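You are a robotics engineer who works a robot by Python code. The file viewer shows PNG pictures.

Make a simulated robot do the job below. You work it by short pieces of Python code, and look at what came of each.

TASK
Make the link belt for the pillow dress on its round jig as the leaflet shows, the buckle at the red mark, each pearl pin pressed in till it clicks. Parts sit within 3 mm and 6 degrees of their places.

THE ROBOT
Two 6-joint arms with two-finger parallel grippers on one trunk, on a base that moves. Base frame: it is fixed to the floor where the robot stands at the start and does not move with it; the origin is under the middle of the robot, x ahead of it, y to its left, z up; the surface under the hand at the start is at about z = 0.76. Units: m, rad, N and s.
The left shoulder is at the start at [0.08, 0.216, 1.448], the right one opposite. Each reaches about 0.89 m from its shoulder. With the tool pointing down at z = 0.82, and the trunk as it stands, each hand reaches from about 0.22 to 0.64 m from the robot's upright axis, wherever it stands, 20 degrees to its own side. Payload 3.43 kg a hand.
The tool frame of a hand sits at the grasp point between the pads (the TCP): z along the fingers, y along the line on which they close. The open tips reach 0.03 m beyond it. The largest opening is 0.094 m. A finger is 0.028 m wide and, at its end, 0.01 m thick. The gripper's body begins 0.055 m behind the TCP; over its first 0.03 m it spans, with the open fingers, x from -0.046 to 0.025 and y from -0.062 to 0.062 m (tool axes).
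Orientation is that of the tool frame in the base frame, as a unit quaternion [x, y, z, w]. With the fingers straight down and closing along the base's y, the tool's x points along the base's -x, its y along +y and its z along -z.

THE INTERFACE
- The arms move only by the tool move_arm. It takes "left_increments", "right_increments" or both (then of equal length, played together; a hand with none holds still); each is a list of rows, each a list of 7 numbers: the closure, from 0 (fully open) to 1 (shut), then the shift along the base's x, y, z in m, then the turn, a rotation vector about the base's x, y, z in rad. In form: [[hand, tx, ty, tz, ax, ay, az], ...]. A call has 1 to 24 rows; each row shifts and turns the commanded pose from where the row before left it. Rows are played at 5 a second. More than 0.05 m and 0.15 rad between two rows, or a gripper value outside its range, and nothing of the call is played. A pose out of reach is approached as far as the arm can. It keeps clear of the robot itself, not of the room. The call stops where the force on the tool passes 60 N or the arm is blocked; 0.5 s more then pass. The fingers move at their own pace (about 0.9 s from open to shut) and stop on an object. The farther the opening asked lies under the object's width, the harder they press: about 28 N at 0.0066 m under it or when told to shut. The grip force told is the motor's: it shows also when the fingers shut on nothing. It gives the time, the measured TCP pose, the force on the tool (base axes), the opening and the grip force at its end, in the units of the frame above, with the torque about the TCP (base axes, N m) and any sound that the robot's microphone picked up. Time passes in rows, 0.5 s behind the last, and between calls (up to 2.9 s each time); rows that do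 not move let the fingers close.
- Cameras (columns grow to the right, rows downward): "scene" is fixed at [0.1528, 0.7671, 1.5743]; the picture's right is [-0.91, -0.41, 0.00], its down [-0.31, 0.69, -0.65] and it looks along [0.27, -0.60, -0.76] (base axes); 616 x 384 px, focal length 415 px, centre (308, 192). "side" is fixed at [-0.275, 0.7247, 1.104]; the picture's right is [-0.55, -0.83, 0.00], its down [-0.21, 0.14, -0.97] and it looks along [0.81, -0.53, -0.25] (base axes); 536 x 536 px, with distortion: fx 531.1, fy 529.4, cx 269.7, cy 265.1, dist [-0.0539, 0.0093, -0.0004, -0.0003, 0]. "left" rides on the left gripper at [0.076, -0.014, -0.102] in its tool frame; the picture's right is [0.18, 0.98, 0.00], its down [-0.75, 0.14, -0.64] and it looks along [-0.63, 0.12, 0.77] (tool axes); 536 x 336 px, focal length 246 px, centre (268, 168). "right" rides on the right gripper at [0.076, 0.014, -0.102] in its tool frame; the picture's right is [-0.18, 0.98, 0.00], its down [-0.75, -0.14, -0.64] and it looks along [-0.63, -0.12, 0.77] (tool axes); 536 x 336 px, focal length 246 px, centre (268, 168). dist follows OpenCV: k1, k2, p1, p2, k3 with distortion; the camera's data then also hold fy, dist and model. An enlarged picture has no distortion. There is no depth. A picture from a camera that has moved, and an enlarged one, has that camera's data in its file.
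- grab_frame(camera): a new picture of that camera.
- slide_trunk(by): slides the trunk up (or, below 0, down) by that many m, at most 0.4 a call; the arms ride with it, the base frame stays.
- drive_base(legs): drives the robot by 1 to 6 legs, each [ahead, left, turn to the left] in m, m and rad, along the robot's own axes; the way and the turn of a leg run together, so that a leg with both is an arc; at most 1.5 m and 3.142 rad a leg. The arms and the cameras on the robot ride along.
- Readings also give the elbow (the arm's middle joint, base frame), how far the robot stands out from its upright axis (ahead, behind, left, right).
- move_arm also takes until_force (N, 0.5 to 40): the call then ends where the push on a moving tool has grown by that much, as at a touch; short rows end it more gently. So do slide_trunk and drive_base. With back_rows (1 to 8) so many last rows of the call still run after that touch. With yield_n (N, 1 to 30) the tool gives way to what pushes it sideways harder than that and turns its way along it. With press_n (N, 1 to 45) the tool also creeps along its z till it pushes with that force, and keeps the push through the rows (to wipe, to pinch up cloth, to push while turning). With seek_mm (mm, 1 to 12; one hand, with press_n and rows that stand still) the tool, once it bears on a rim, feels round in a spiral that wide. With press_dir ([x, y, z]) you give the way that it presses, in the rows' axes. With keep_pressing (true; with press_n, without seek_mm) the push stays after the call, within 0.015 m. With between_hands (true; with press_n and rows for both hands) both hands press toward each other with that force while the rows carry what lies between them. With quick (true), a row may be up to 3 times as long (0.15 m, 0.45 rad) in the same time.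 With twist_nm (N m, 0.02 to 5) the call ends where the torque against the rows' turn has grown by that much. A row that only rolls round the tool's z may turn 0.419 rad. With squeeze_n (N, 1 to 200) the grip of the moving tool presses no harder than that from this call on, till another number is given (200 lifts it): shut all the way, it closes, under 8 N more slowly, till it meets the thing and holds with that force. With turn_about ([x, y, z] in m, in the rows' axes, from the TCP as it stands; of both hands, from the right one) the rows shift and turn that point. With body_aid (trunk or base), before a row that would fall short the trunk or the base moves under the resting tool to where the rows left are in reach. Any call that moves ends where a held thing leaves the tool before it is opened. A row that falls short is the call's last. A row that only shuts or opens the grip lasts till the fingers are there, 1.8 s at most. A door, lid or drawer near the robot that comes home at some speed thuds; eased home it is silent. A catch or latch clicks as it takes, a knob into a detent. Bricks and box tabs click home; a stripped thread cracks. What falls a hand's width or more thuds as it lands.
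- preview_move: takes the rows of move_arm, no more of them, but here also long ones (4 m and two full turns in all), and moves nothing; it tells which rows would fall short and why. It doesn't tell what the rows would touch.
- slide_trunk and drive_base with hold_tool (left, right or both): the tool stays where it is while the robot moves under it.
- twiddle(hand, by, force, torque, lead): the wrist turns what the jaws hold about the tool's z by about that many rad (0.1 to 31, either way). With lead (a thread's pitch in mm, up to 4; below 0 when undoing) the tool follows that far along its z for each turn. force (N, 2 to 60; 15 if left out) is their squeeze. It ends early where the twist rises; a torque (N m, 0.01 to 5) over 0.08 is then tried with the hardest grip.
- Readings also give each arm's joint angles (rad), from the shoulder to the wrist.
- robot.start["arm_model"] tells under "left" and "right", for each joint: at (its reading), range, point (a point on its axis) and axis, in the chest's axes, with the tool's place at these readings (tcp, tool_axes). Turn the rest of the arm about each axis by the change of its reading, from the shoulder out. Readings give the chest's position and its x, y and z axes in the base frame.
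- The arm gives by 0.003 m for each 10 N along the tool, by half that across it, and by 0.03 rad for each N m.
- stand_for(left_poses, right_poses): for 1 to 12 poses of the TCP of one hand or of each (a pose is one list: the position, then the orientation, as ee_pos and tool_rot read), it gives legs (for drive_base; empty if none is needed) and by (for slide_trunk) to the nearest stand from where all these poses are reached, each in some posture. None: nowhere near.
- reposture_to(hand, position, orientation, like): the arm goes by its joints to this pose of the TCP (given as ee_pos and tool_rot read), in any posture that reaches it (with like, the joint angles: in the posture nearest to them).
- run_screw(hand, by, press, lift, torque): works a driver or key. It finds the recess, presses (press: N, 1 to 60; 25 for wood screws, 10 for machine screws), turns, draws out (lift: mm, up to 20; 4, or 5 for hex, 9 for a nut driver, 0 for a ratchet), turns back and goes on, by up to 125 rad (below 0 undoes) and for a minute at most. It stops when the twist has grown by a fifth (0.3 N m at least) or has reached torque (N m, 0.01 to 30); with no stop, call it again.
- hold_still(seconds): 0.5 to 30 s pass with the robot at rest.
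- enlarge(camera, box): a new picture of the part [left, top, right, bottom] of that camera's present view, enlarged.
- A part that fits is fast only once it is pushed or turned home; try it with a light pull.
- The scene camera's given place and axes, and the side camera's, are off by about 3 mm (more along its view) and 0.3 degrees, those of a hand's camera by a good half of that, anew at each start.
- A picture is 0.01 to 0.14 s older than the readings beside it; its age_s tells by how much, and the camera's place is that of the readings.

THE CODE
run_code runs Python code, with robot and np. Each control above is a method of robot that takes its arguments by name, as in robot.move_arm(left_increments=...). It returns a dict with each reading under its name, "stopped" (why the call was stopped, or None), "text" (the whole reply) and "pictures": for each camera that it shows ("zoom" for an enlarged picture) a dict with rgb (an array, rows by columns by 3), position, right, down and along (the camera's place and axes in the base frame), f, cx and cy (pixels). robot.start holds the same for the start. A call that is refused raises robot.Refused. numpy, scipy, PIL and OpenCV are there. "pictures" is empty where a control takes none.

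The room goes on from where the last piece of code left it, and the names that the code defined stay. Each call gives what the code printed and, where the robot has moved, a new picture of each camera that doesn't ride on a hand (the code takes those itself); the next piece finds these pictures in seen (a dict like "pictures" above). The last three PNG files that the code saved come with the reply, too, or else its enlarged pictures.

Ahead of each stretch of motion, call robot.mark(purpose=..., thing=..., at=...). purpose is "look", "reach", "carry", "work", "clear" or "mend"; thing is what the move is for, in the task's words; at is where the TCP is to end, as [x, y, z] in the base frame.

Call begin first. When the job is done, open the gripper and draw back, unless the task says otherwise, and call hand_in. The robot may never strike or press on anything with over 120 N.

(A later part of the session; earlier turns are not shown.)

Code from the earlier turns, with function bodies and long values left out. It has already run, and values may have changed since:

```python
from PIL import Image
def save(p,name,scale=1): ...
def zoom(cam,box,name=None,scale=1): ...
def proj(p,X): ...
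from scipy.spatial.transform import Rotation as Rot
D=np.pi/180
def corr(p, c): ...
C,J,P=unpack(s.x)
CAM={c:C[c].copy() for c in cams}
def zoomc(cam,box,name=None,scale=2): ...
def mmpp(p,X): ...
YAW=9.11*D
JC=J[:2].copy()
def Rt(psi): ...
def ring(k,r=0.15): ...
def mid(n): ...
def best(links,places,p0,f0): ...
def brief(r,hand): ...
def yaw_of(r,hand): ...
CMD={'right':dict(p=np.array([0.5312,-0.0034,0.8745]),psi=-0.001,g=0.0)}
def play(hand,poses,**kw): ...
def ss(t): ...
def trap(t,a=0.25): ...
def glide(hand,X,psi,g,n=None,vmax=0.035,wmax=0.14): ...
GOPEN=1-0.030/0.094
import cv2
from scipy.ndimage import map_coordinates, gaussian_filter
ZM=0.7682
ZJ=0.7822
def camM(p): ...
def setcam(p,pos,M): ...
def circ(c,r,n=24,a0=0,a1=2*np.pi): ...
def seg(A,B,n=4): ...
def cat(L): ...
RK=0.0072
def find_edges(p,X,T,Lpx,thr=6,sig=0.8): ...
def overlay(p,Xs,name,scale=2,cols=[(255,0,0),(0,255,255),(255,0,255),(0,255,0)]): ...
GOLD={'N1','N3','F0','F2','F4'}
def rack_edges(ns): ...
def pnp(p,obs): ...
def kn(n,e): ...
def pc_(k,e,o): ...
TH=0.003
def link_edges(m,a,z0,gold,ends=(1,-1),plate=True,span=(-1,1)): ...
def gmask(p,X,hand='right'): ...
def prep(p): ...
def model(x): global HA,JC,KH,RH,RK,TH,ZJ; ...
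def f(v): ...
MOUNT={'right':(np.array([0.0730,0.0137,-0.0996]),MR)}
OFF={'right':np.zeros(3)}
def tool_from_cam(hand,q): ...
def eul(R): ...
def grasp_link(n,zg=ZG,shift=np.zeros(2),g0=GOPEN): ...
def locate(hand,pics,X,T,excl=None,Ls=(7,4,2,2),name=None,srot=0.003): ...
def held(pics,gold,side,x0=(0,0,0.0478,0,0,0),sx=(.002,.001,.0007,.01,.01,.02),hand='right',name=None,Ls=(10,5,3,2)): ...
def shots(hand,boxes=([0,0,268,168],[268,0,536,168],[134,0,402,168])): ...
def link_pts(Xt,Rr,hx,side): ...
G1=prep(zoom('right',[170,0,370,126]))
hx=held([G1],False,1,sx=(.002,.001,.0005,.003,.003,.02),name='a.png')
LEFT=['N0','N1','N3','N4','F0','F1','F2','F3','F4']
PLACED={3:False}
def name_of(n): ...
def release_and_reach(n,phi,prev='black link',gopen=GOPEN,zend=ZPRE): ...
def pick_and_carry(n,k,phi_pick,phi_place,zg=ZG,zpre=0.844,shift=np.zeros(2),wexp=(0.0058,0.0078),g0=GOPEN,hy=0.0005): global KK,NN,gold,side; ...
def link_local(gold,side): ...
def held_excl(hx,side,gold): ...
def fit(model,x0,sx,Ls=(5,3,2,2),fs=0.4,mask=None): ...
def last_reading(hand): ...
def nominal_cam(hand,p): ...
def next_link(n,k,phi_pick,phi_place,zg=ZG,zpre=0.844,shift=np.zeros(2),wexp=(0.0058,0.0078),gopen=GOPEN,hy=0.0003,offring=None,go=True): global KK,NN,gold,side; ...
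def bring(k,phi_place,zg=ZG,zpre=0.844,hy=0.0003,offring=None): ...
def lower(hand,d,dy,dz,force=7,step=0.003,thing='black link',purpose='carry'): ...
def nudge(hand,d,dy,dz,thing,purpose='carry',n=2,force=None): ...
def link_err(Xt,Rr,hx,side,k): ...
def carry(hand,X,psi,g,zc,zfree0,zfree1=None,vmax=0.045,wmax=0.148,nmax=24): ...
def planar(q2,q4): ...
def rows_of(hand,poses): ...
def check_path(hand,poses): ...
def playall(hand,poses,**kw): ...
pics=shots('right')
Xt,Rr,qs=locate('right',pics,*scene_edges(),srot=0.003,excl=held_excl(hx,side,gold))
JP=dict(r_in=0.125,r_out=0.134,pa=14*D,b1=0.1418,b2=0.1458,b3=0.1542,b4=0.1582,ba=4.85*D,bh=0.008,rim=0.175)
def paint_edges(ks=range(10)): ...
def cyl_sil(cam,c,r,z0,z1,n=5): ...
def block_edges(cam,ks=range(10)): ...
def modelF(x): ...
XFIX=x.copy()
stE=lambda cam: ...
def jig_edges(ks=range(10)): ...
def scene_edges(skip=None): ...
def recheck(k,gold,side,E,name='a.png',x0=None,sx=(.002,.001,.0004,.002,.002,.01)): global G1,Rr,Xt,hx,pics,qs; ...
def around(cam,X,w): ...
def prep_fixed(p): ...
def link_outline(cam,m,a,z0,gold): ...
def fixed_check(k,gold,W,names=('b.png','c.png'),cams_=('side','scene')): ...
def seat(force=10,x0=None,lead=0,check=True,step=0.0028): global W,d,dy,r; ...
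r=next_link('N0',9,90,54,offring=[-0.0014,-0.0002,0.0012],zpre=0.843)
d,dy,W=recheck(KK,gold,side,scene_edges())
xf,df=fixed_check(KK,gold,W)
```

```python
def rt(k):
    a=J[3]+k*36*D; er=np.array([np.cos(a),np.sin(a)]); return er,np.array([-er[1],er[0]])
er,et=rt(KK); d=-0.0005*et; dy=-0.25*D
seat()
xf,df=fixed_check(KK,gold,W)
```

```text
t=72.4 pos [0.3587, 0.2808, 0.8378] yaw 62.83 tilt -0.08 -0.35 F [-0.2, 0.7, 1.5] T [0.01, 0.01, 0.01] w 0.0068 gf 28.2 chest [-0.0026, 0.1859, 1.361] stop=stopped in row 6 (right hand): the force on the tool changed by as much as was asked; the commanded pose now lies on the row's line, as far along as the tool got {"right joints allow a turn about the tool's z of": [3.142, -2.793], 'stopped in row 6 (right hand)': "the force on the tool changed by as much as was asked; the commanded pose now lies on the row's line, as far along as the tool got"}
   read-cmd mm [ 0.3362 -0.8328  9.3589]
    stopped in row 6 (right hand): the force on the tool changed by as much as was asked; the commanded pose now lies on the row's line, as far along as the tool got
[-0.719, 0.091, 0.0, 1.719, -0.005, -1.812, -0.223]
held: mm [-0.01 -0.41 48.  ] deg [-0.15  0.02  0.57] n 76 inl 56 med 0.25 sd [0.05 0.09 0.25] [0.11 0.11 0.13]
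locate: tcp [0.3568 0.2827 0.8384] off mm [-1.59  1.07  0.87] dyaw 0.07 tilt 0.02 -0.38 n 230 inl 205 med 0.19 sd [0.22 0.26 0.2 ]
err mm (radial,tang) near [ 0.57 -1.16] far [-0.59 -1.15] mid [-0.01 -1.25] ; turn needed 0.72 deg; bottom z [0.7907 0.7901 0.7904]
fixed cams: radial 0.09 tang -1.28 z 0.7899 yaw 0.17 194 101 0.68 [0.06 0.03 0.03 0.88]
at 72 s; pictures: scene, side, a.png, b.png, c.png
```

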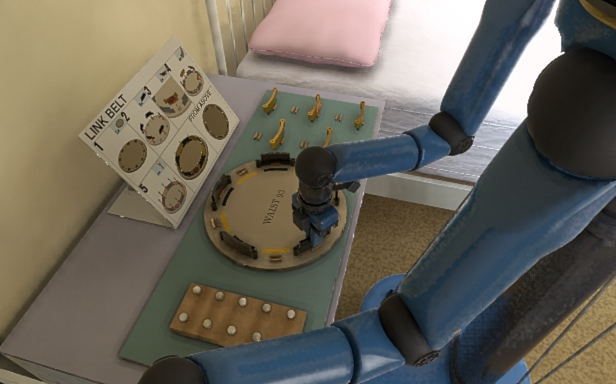

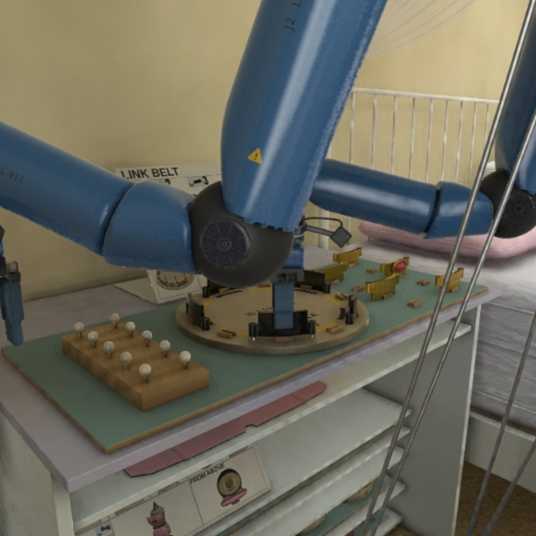

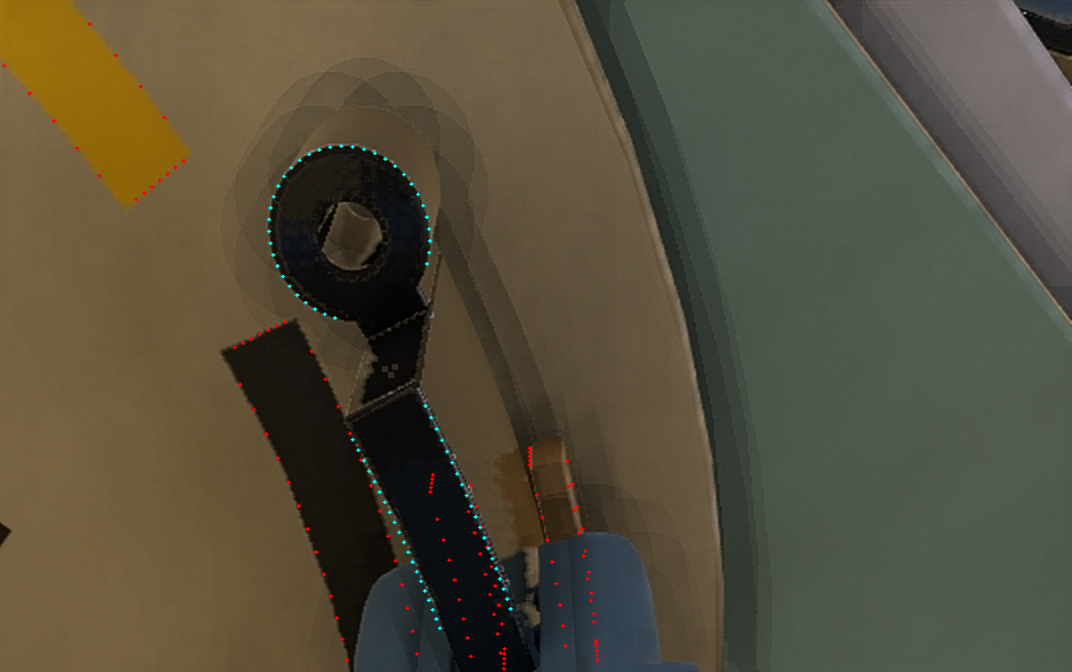

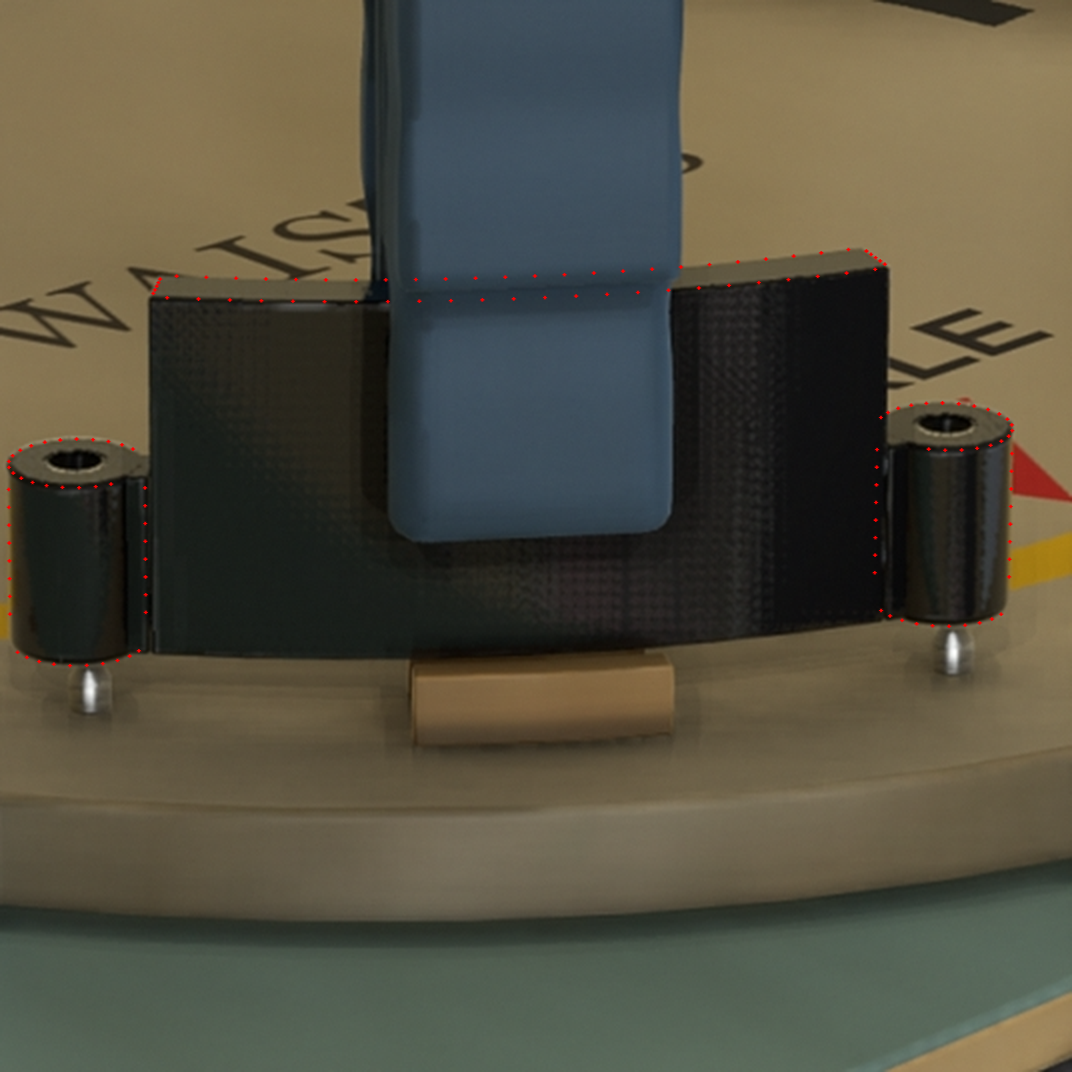

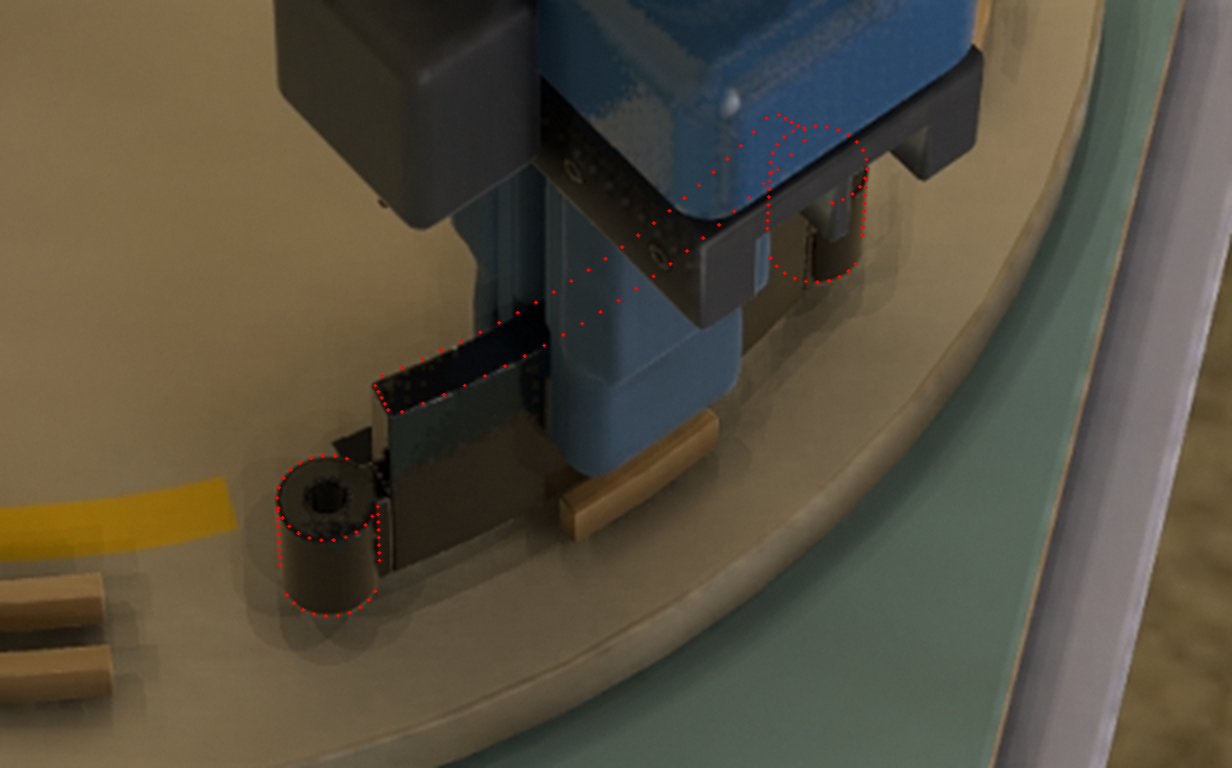

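```python
Zg=zoom('right',[245,70,305,108]); q=setcam(Zg,qs[0]['position'],camM(qs[0]))
im=np.clip((Zg['rgb']/255.)**0.6*255,0,255).astype(np.uint8); q['rgb']=im
Image.fromarray(im).resize((1072,672),Image.LANCZOS).save('a.png')
a=J[3]+KK*36*D
X,T=circ([0,0.15*side,0],0.15+TH,60,-side*90*D-14*D,-side*90*D+14*D); X=(X+[0,0,hx[2]]+[hx[0],0.1e-3,0])@Rr.T+Xt
overlay(q,[circ([*JC,ZJ+JP['bh']],JP['b3'],20,a-JP['ba'],a+JP['ba'])[0],X,circ([*JC,ZJ+JP['bh']],JP['b4'],20,a-JP['ba'],a+JP['ba'])[0]],'b.png')
V=around('scene',np.r_[ring(KK),0.79],40); save(V,'c.png',2)
```

```text
at 72 s; pictures: a.png, b.png, c.png
```

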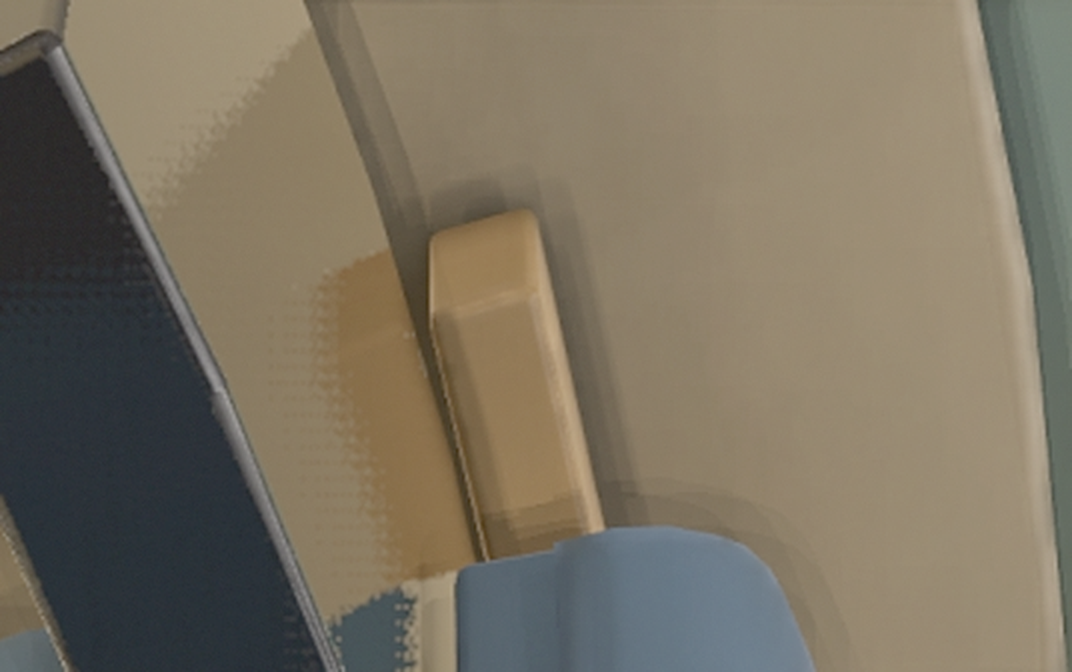

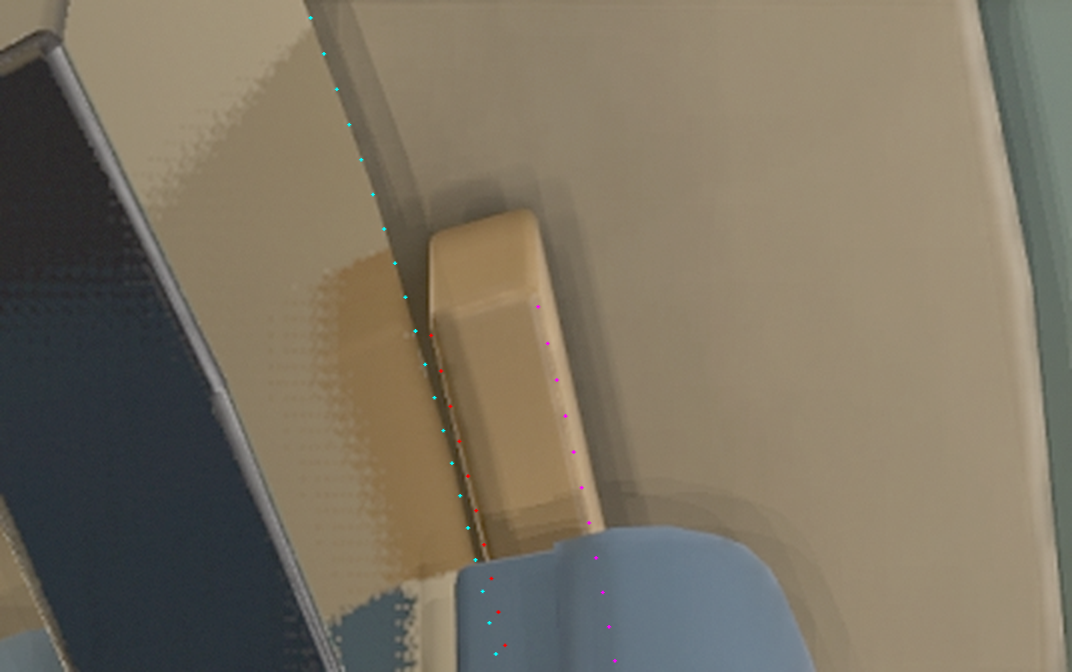

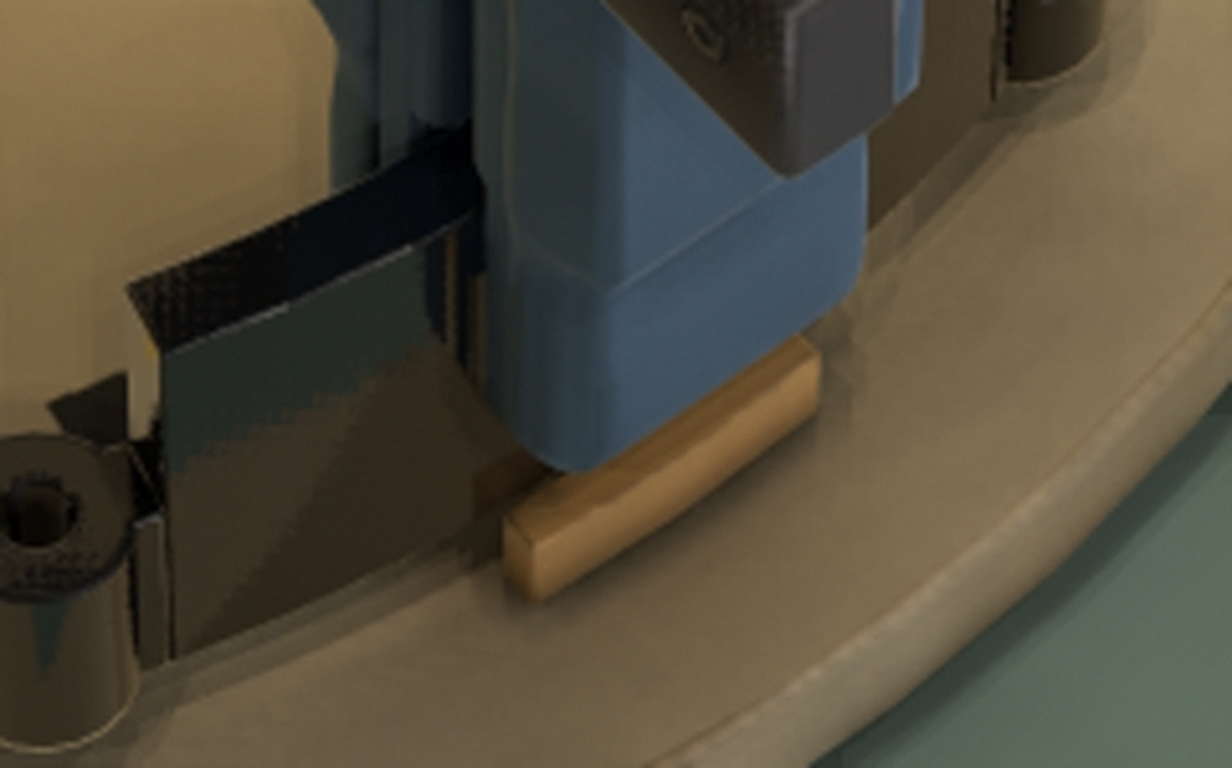

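```python
RB=-0.00022
def recheck(k,gold,side,E,name='a.png',x0=None,sx=None):
    global pics,G1,Xt,Rr,qs,hx
    pics=shots('right'); G1=prep(zoom('right',[170,0,370,126])); pics.append(G1)
    if x0 is None:
        hx=held([G1],gold,side,x0=(0,-0.00022-0.00033*side,0.0478,0,0,0),sx=(.002,.00008,.0003,.001,.001,.003))
    else: hx=held([G1],gold,side,x0=x0,sx=(.002,.001,.0005,.004,.003,.015))
    Xt,Rr,qs=locate('right',pics,*E,srot=0.003,excl=held_excl(hx,side,gold))
    if name:
        X,T=link_local(gold,side); piv=np.array([0,0,-0.03]); X=((X-piv)@Rot.from_rotvec(hx[3:]).as_matrix().T+piv+hx[:3])@Rr.T+Xt
        overlay(qs[-1],[E[0],X],name)
    return link_err(Xt,Rr,hx,side,k)
d,dy,W=recheck(KK,gold,side,scene_edges(),name=None)
d=0.0012*et-0.0005*er; dy=0; W[:,2]=0.79
seat(lead=1,force=9,step=0.002)
xf,df=fixed_check(KK,gold,W)
```

```text
held: mm [ 0.06  0.1  48.1 ] deg [ 0.   -0.01 -0.04] n 76 inl 52 med 0.28 sd [0.04 0.06 0.19] [0.05 0.06 0.07]
locate: tcp [0.3568 0.2827 0.8384] off mm [-1.59  1.07  0.92] dyaw 0.06 tilt 0.03 -0.38 n 227 inl 204 med 0.18 sd [0.22 0.27 0.21]
err mm (radial,tang) near [ 0.75 -1.19] far [ 0.55 -1.18] mid [ 0.65 -1.2 ] ; turn needed 0.12 deg; bottom z [0.7906 0.7901 0.7903]
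t=74.0 pos [0.3581, 0.2794, 0.8368] yaw 62.83 tilt 0.02 -0.41 F [0.1, -0.6, 0.8] T [0.0, 0.01, 0.03] w 0.0068 gf 28.5 chest [-0.0028, 0.1858, 1.361] stop=stopped in row 6 (right hand): the force on the tool changed by as much as was asked; the commanded pose now lies on the row's line, as far along as the tool got {"right joints allow a turn about the tool's z of": [3.142, -2.618], 'stopped in row 6 (right hand)': "the force on the tool changed by as much as was asked; the commanded pose now lies on the row's line, as far along as the tool got"}
   read-cmd mm [-0.1664 -0.9365  7.9516]
    stopped in row 6 (right hand): the force on the tool changed by as much as was asked; the commanded pose now lies on the row's line, as far along as the tool got
[-0.717, 0.086, 0.0, 1.724, -0.003, -1.813, -0.227]
held: mm [ 0.05  0.12 48.14] deg [ 0.01 -0.01 -0.05] n 76 inl 55 med 0.30 sd [0.04 0.06 0.19] [0.05 0.06 0.08]
locate: tcp [0.3559 0.2807 0.8381] off mm [-2.32  0.33  1.64] dyaw 0.07 tilt 0.03 -0.50 n 238 inl 212 med 0.20 sd [0.24 0.27 0.2 ]
err mm (radial,tang) near [0.5  1.09] far [0.34 1.1 ] mid [0.42 1.08] ; turn needed 0.10 deg; bottom z [0.7904 0.7897 0.79  ]
fixed cams: radial -0.09 tang 1.00 z 0.7900 yaw 0.18 198 94 0.73 [0.05 0.03 0.04 0.83]
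at 74 s; pictures: scene, side, a.png, b.png, c.png
```

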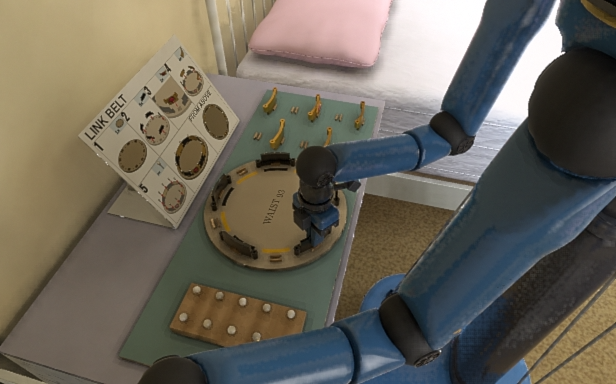

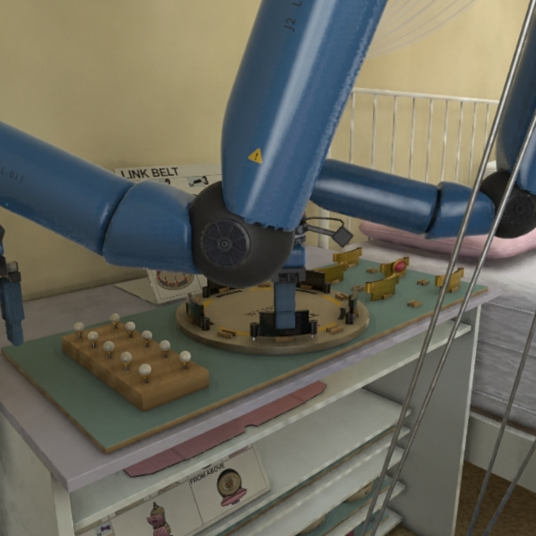

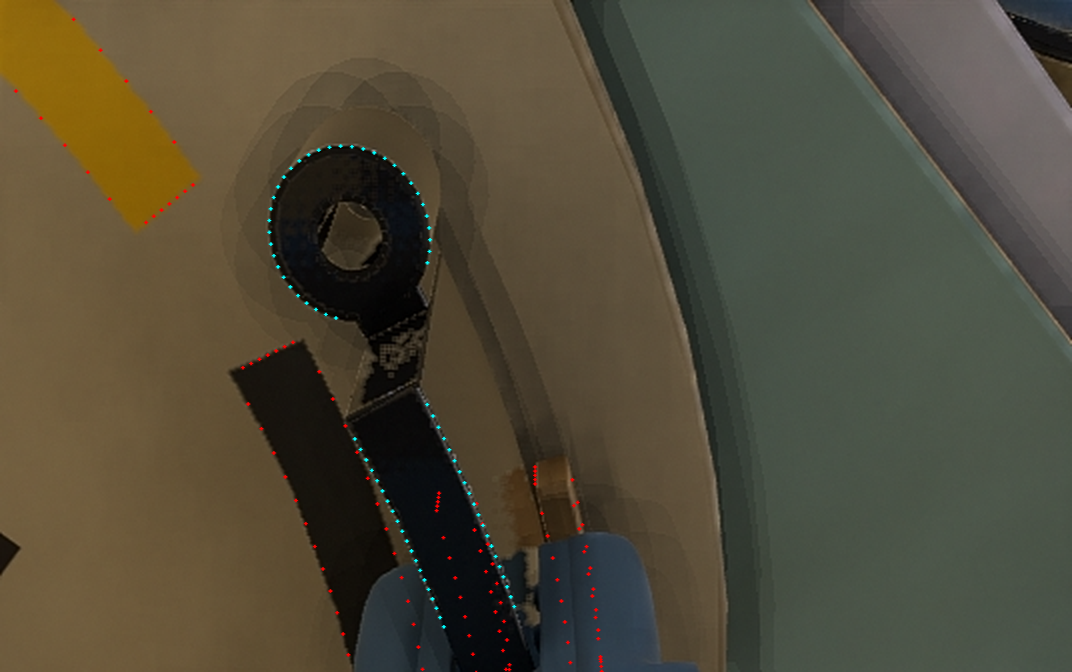

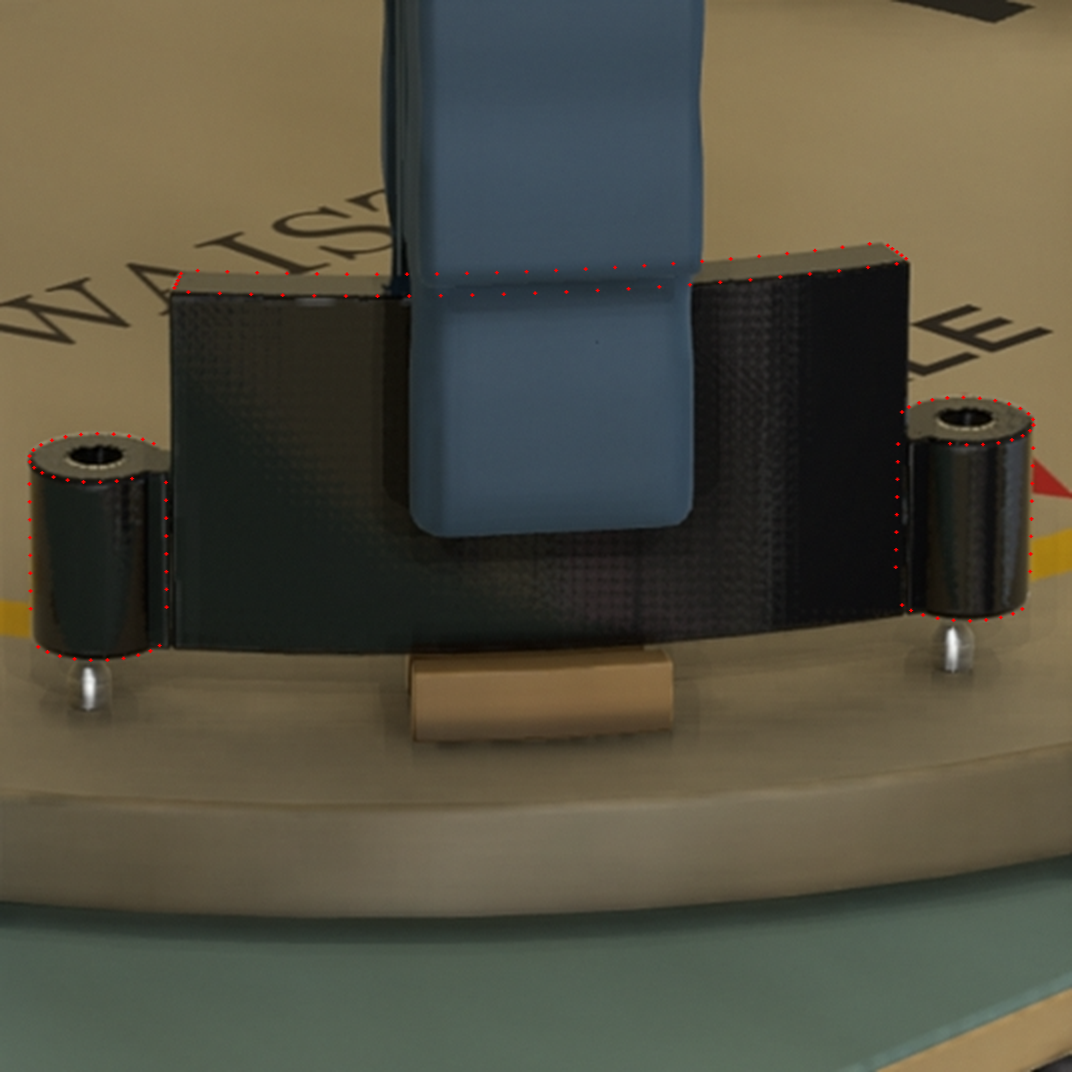

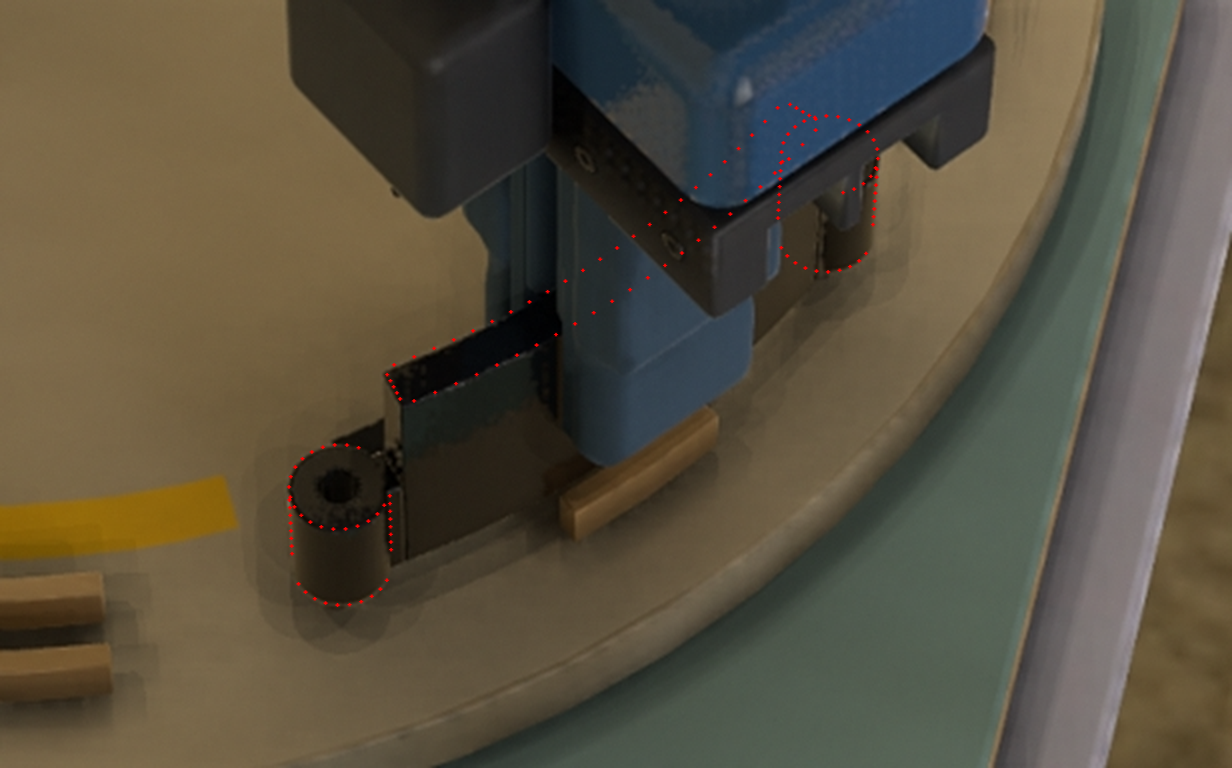

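```python
def seek(hand,thing,press=11,mm=2,rows=2,purpose='work',depth=0.008):
    c=CMD[hand]
    robot.mark(purpose=purpose,thing=thing,at=list(map(float,c['p']-[0,0,depth])))
    r=play(hand,[(c['p'].copy(),c['psi'],c['g'])]*rows,press_n=press,seek_mm=mm)
    return r
r=seek('right','black link',purpose='carry')
CMD['right']['p']=np.array(r['right_ee_pos']); OFF['right']=np.array([-0.0012,0.0003,0.0005])
d,dy,W=recheck(KK,gold,side,scene_edges())
xf,df=fixed_check(KK,gold,W)
```

```text
t=91.7 pos [0.3575, 0.279, 0.8295] yaw 63.60 tilt -0.26 0.02 F [-0.4, 7.7, 7.2] T [0.11, 0.14, -0.23] w 0.0070 gf 28.4 chest [-0.0029, 0.1888, 1.3614] stop=None {'left_mean force': [0.0, 0.01, -0.09], 'right_mean force': [-0.86, 2.54, 7.3], "right joints allow a turn about the tool's z of": [3.142, -2.618], 'the right tool went since the first touch': [-0.0003, -0.0005, -0.0001]}
   read-cmd mm [-0.7664 -1.3365 -7.    ]
held: mm [-0.03  0.1  47.97] deg [-0.03 -0.    0.22] n 76 inl 56 med 0.28 sd [0.04 0.06 0.18] [0.05 0.06 0.07]
locate: tcp [0.3561 0.2804 0.8304] off mm [-1.37  1.4   0.85] dyaw 0.78 tilt -0.21 -0.06 n 221 inl 193 med 0.21 sd [0.21 0.28 0.25]
err mm (radial,tang) near [-0.14  0.68] far [0.41 0.69] mid [0.13 0.73] ; turn needed -0.34 deg; bottom z [0.7824 0.7824 0.7824]
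fixed cams: radial -0.37 tang 1.10 z 0.7821 yaw 0.55 196 94 0.73 [0.05 0.03 0.03 0.81]
at 92 s; pictures: scene, side, a.png, b.png, c.png
```

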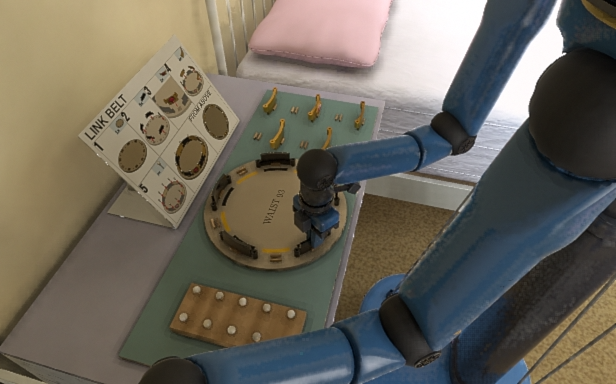

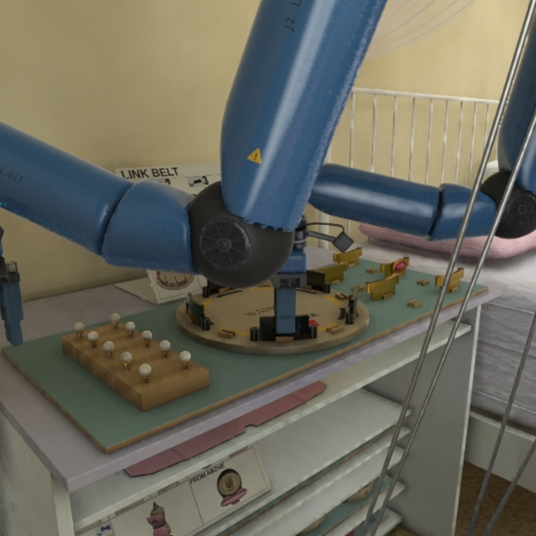

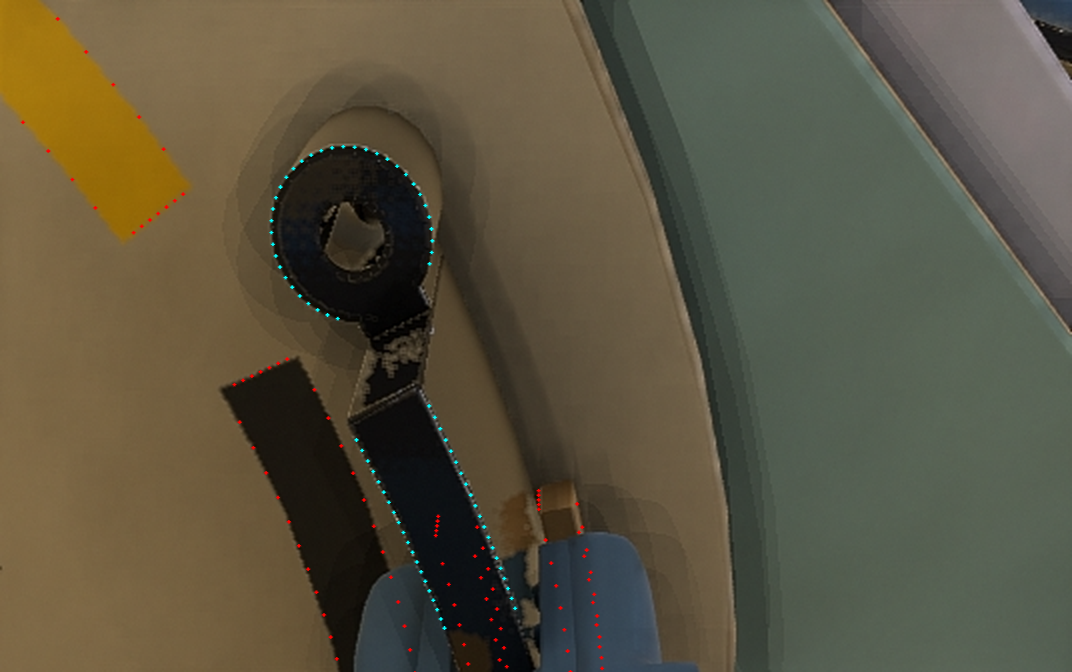

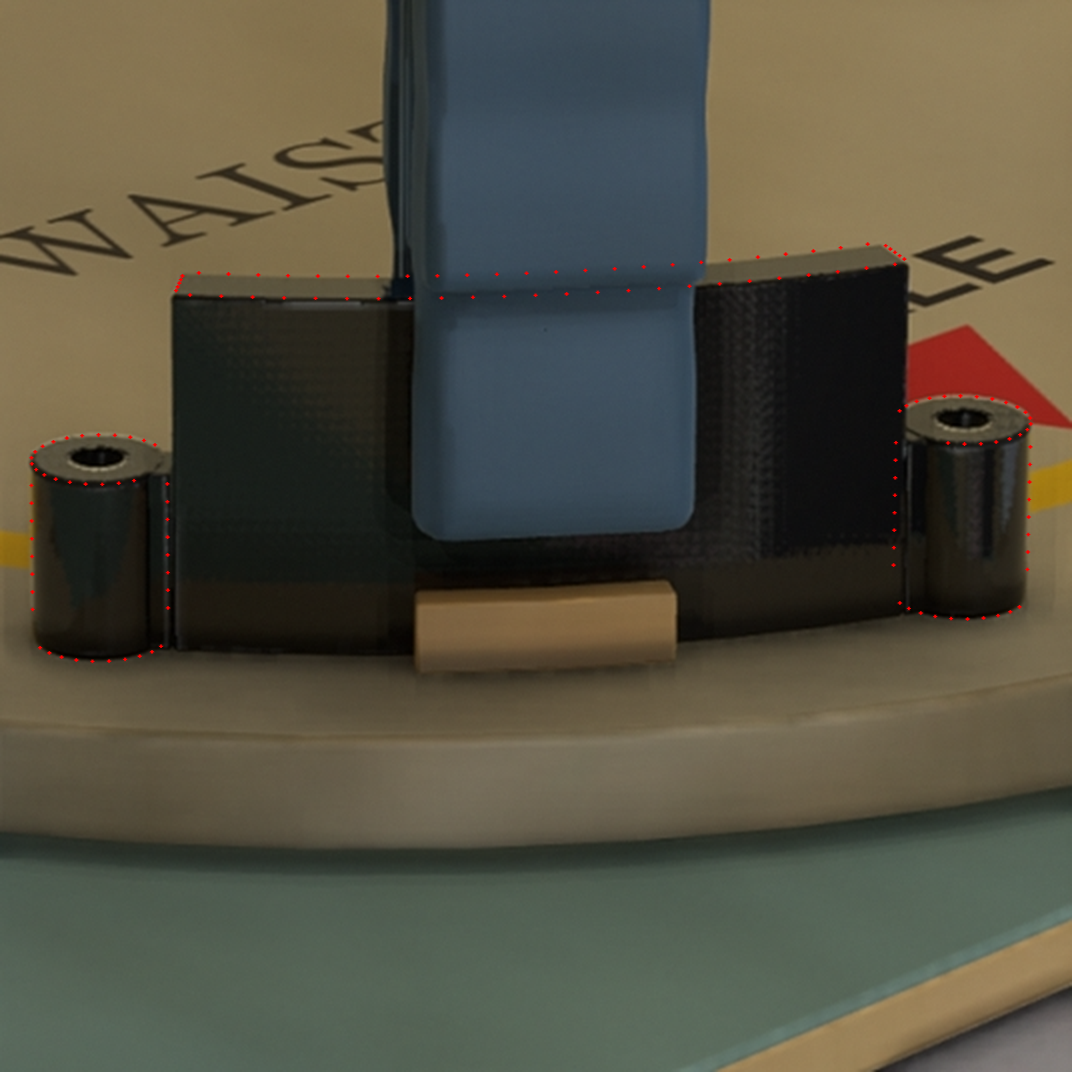

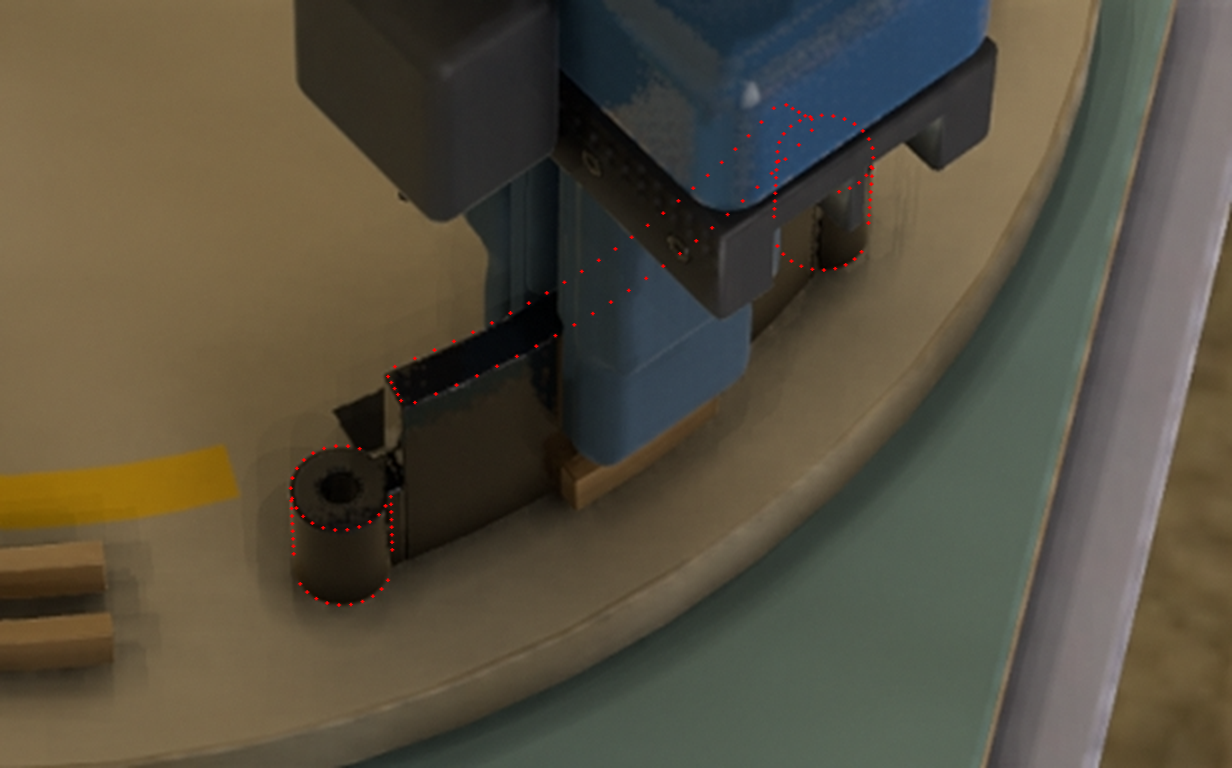

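```python
c=CMD['right']; robot.mark(purpose='clear',thing='black link',at=list(map(float,c['p']+[0,0,0.03])))
r=play('right',[(c['p'].copy(),c['psi'],GOPEN)]); PLACED[KK]=gold
JH=[(JC.copy(),J[3])]
def jig_measure(update=True,name=None):
    global JC
    P1=[prep_fixed(zoomc('side',[x0,y0,x0+72,y0+72])) for x0,y0 in ((172,280),(235,280),(298,280))]
    P2=[prep_fixed(zoomc('scene',[x0,y0,x0+88,y0+55])) for x0 in (200,265) for y0 in (150,190,222)]
    J0,a0=JC.copy(),J[3]
    def md(x):
        global JC
        JC=J0+x[:2]; J[3]=a0+x[2]; E=paint_edges(); return [(p,*E) for p in P1+P2]
    x,info=fit(md,[0,0,0],[.002,.002,.01],Ls=(6,3,2),mask=gmask); ms=md(x)
    print('jig moved mm',np.round(x[:2]*1000,2),'deg %.3f'%(x[2]/D),info['n'],info['inl'],round(info['med'],2),'total',np.round((JC-JH[0][0])*1000,2),round((J[3]-JH[0][1])/D,3))
    if name: overlay(ms[-2][0],[ms[-2][1]],name)
    if not update: JC=J0; J[3]=a0
jig_measure(name='c.png')
c['p']=np.array(r['right_ee_pos']); c['psi']=yaw_of(r,'right')
pics=shots('right'); Xt,Rr,qs=locate('right',pics,*scene_edges(),srot=0.003); overlay(qs[3],[scene_edges()[0]],'a.png')
xf,df=fixed_check(KK,gold,W,names=('b.png',None))
```

```text
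t=93.2 pos [0.358, 0.2792, 0.8293] yaw 63.44 tilt 0.06 0.10 F [0.0, -0.4, 0.2] T [-0.01, 0.05, 0.01] w 0.0301 gf 0.1 chest [-0.0027, 0.1866, 1.3609] stop=None {'left_mean force': [-0.12, 0.04, -0.05], 'right_mean force': [-0.03, 0.07, 0.23], "right joints allow a turn about the tool's z of": [3.142, -2.618]}
   read-cmd mm [ 0.5  0.2 -0.2]
jig moved mm [ 0.08 -0.23] deg 0.076 858 788 0.22 total [ 0.08 -0.23] 0.076
locate: tcp [0.3566 0.2811 0.8303] off mm [-1.4   1.9   1.03] dyaw -0.28 tilt 0.10 -0.96 n 415 inl 334 med 0.26 sd [0.1  0.16 0.12]
fixed cams: radial -0.55 tang 0.46 z 0.7821 yaw 0.49 190 89 0.74 [0.06 0.03 0.04 1.  ]
at 93 s; pictures: scene, side, c.png, a.png, b.png
```

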